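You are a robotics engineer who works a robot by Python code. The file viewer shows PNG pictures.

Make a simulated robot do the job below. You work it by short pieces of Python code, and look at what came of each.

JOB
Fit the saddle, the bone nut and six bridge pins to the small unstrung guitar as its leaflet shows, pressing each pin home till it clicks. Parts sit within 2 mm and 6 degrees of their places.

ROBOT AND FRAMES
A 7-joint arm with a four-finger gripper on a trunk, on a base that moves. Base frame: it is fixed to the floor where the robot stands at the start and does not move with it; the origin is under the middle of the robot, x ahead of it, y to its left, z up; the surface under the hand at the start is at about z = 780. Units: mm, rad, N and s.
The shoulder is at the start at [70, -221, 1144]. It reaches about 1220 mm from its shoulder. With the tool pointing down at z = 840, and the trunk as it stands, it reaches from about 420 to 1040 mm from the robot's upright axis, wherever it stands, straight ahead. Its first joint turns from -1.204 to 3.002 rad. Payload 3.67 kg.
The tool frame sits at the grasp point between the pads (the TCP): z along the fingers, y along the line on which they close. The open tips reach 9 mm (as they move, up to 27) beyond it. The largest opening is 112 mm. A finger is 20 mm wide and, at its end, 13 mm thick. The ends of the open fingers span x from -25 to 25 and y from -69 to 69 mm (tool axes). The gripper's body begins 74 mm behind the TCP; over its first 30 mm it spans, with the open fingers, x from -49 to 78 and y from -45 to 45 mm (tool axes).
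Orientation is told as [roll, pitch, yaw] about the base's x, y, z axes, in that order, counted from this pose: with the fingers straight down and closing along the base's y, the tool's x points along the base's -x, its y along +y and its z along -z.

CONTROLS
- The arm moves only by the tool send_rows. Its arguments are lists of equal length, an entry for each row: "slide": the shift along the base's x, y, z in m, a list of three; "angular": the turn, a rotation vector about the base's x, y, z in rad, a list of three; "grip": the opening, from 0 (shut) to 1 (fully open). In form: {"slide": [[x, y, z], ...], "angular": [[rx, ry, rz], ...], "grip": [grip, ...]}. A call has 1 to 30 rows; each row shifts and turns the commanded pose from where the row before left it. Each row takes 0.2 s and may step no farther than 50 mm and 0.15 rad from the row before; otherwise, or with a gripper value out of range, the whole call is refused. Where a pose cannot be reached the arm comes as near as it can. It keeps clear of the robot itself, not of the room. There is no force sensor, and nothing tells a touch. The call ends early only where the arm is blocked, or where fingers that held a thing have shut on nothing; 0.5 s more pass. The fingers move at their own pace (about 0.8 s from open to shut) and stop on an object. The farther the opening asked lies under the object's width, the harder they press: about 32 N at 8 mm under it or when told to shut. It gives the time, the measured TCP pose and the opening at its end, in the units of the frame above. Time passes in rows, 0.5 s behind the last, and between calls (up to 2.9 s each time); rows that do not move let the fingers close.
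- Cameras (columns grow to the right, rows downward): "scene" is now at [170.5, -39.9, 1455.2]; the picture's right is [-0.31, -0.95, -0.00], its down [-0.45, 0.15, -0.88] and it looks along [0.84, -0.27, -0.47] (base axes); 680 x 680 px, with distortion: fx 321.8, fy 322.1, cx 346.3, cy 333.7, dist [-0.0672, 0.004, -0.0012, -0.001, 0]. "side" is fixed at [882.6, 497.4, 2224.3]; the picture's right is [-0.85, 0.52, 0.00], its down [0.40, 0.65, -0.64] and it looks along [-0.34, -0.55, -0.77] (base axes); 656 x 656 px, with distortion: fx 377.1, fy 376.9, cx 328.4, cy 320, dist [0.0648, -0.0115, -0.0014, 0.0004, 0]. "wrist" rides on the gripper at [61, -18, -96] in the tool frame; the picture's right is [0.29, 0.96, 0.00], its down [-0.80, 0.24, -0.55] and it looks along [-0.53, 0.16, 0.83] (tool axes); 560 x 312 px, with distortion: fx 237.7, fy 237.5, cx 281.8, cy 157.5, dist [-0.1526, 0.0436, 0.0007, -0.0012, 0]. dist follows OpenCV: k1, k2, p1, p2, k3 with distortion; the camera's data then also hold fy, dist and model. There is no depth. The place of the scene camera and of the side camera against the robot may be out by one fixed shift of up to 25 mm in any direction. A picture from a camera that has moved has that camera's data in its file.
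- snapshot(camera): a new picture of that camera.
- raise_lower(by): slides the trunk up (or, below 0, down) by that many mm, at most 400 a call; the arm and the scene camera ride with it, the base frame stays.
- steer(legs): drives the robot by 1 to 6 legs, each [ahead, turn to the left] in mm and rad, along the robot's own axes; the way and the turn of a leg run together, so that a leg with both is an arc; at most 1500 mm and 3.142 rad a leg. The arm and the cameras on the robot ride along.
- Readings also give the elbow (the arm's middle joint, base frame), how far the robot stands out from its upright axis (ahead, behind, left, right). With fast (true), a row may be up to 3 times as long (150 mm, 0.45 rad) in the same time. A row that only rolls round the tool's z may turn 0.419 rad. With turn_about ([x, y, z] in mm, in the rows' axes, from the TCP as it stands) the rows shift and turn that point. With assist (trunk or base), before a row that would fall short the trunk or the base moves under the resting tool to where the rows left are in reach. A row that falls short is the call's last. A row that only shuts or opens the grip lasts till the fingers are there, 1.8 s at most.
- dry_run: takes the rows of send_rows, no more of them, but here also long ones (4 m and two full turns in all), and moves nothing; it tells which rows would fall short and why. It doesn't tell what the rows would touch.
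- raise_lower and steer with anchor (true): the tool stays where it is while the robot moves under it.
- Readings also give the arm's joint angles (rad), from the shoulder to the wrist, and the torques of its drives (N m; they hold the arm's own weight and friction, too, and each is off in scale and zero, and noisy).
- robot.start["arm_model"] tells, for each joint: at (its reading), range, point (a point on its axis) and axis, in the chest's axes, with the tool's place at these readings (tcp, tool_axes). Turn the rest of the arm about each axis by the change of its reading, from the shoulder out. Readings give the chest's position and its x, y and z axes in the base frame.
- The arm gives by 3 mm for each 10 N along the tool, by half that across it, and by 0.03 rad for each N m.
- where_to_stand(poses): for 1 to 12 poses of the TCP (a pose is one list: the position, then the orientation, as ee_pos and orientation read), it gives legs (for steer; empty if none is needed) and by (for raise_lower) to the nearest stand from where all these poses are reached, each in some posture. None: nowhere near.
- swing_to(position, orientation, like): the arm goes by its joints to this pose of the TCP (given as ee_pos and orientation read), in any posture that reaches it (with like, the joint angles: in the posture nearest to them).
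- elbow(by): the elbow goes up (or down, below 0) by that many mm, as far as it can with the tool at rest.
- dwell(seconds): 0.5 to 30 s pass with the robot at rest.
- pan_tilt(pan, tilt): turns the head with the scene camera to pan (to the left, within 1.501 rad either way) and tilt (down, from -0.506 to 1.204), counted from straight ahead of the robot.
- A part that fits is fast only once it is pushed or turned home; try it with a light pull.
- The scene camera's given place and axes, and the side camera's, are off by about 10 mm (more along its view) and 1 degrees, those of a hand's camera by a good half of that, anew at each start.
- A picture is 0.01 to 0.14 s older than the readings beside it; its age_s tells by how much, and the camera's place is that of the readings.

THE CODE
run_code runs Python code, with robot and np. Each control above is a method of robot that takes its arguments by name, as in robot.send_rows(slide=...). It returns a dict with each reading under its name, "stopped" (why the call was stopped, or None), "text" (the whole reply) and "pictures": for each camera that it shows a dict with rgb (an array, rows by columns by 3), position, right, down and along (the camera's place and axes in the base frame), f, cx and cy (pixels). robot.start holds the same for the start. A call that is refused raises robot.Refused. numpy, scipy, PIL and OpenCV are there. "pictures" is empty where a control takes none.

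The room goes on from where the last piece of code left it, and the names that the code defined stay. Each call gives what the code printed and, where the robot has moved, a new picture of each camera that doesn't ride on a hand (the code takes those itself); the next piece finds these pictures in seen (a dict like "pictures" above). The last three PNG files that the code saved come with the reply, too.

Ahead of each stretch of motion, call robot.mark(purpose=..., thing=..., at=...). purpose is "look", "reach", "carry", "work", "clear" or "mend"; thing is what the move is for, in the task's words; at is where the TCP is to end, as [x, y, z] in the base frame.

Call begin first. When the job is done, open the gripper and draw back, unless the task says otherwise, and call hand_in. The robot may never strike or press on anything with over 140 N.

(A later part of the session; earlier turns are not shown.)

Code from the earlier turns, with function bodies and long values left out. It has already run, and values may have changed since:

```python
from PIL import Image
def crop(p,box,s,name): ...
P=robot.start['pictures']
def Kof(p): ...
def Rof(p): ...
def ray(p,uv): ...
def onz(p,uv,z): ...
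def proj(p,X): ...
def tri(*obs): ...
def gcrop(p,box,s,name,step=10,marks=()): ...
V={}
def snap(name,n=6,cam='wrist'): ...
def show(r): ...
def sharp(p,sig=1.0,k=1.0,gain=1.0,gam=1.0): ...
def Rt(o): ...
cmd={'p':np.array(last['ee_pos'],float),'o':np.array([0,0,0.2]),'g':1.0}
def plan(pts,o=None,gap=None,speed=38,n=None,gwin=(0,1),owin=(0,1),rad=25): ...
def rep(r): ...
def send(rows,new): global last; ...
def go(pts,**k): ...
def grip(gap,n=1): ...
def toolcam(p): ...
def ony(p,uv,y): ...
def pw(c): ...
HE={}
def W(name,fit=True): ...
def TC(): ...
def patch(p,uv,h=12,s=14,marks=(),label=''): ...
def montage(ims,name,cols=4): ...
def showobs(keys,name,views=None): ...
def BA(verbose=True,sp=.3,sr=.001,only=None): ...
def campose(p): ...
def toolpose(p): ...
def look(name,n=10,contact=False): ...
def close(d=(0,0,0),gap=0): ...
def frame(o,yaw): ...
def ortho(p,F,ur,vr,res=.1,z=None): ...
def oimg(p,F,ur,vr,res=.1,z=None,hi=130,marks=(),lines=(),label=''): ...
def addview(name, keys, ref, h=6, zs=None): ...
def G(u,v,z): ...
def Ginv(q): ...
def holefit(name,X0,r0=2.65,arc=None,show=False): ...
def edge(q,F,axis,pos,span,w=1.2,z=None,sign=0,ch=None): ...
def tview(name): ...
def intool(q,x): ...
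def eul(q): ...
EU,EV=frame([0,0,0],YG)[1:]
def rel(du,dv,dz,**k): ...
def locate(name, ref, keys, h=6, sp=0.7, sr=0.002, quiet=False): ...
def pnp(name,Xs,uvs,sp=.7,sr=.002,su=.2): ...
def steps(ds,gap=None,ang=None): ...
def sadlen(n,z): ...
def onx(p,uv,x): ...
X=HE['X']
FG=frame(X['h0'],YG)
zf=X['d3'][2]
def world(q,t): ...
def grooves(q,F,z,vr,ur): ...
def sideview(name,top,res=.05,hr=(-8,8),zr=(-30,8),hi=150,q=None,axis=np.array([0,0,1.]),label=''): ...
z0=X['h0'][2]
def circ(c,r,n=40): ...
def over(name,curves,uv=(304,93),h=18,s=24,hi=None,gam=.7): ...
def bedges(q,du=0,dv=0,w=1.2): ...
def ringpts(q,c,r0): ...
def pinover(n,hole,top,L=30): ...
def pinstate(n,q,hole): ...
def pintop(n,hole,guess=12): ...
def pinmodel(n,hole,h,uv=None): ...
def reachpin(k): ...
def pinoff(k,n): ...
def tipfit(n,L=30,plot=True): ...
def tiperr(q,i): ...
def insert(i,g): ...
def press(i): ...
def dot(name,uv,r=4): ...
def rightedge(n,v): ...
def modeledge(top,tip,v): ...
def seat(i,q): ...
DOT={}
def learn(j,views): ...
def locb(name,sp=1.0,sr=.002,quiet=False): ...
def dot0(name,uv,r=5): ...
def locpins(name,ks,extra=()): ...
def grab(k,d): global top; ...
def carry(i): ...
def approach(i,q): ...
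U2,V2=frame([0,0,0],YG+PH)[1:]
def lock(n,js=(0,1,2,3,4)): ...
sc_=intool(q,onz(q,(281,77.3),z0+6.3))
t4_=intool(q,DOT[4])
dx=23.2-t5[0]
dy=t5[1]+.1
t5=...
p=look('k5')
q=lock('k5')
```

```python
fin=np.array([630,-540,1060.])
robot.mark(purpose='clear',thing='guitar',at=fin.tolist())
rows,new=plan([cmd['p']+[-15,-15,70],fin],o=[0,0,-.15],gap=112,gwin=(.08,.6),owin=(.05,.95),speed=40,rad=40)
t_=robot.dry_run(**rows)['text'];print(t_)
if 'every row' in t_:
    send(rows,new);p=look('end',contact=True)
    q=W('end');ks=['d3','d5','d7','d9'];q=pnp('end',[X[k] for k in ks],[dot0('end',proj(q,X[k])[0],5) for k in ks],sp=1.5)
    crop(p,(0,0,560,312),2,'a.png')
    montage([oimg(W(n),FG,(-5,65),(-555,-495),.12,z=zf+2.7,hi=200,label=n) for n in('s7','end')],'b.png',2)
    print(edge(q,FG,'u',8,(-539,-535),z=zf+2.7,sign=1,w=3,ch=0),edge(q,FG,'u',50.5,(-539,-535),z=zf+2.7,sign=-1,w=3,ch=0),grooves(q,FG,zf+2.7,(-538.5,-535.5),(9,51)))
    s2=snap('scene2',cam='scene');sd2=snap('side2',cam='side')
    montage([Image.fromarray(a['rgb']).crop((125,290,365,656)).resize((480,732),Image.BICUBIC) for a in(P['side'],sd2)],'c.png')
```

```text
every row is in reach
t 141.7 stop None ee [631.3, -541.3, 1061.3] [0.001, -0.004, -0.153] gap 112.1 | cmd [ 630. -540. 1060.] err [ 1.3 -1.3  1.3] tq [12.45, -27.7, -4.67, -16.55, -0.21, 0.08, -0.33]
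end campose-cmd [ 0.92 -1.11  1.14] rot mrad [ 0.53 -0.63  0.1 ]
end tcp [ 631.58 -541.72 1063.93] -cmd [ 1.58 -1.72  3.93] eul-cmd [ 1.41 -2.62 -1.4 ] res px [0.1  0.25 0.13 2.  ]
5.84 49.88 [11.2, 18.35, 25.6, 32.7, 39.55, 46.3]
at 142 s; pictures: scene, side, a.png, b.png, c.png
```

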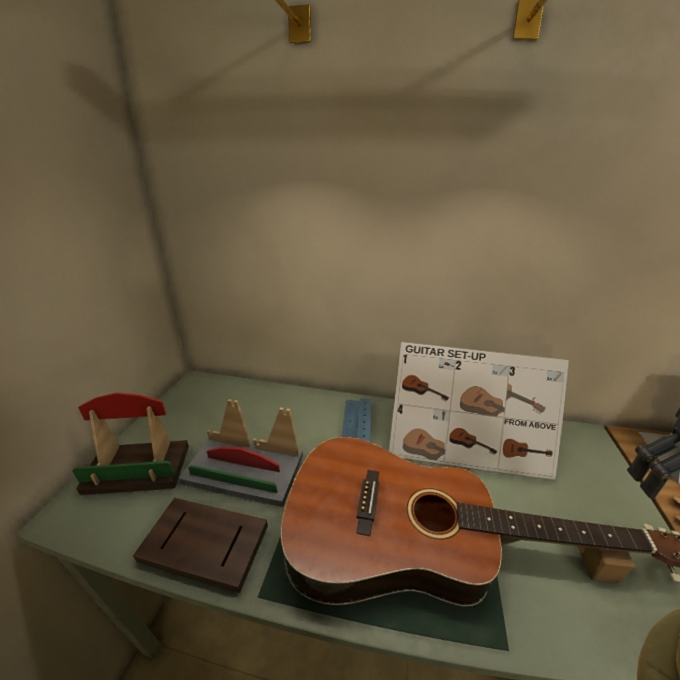

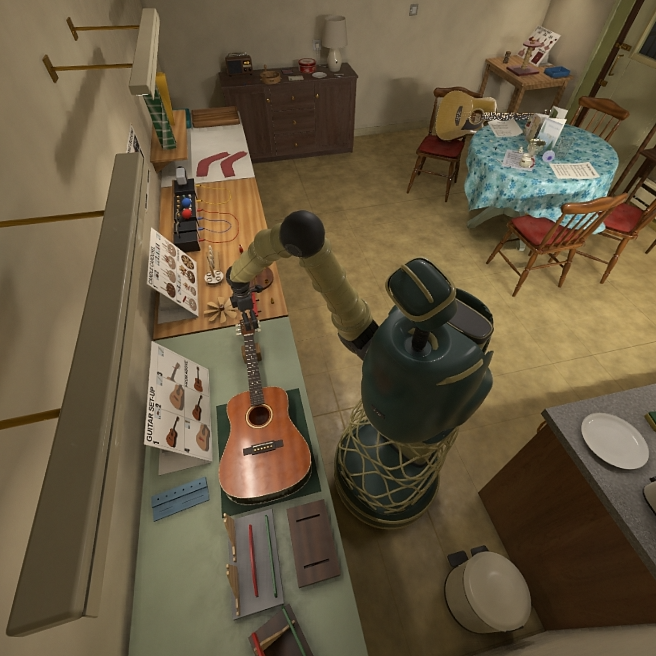

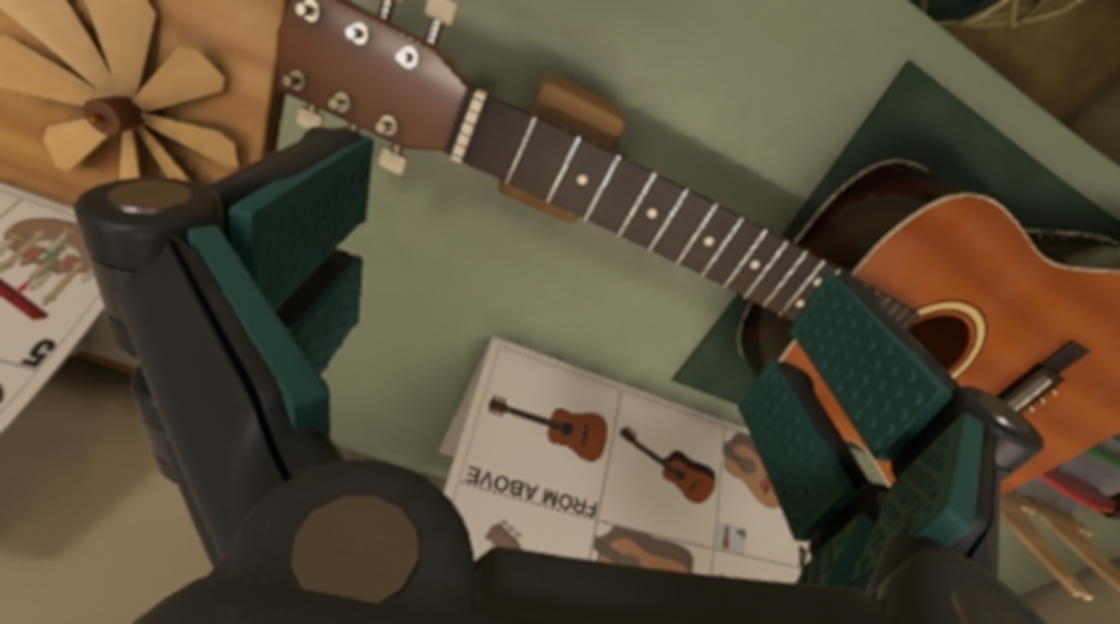

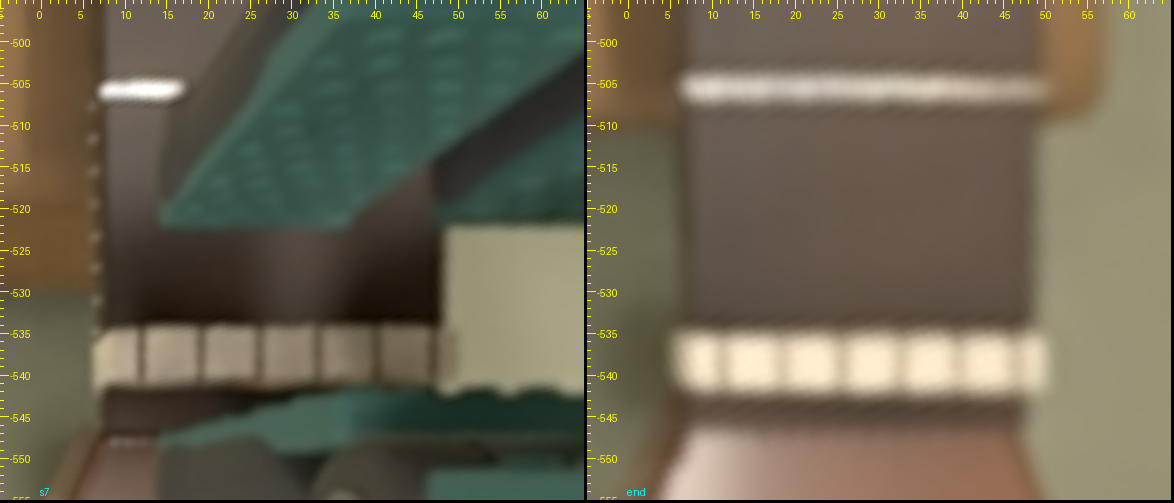

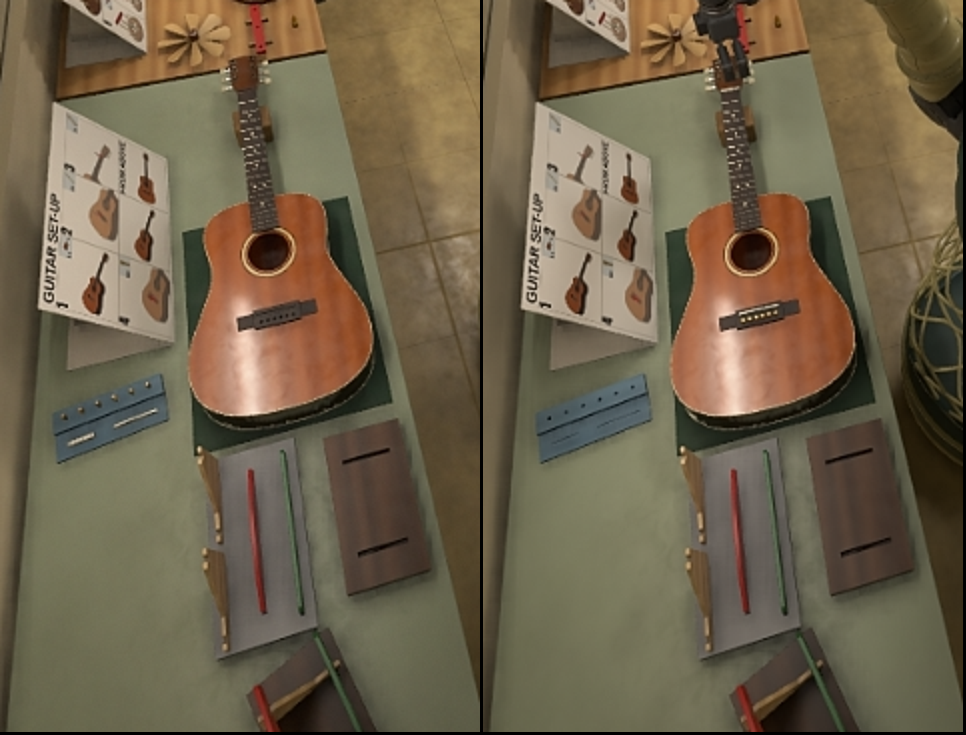

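Request:
hand_in()

```text
Handed in.
```

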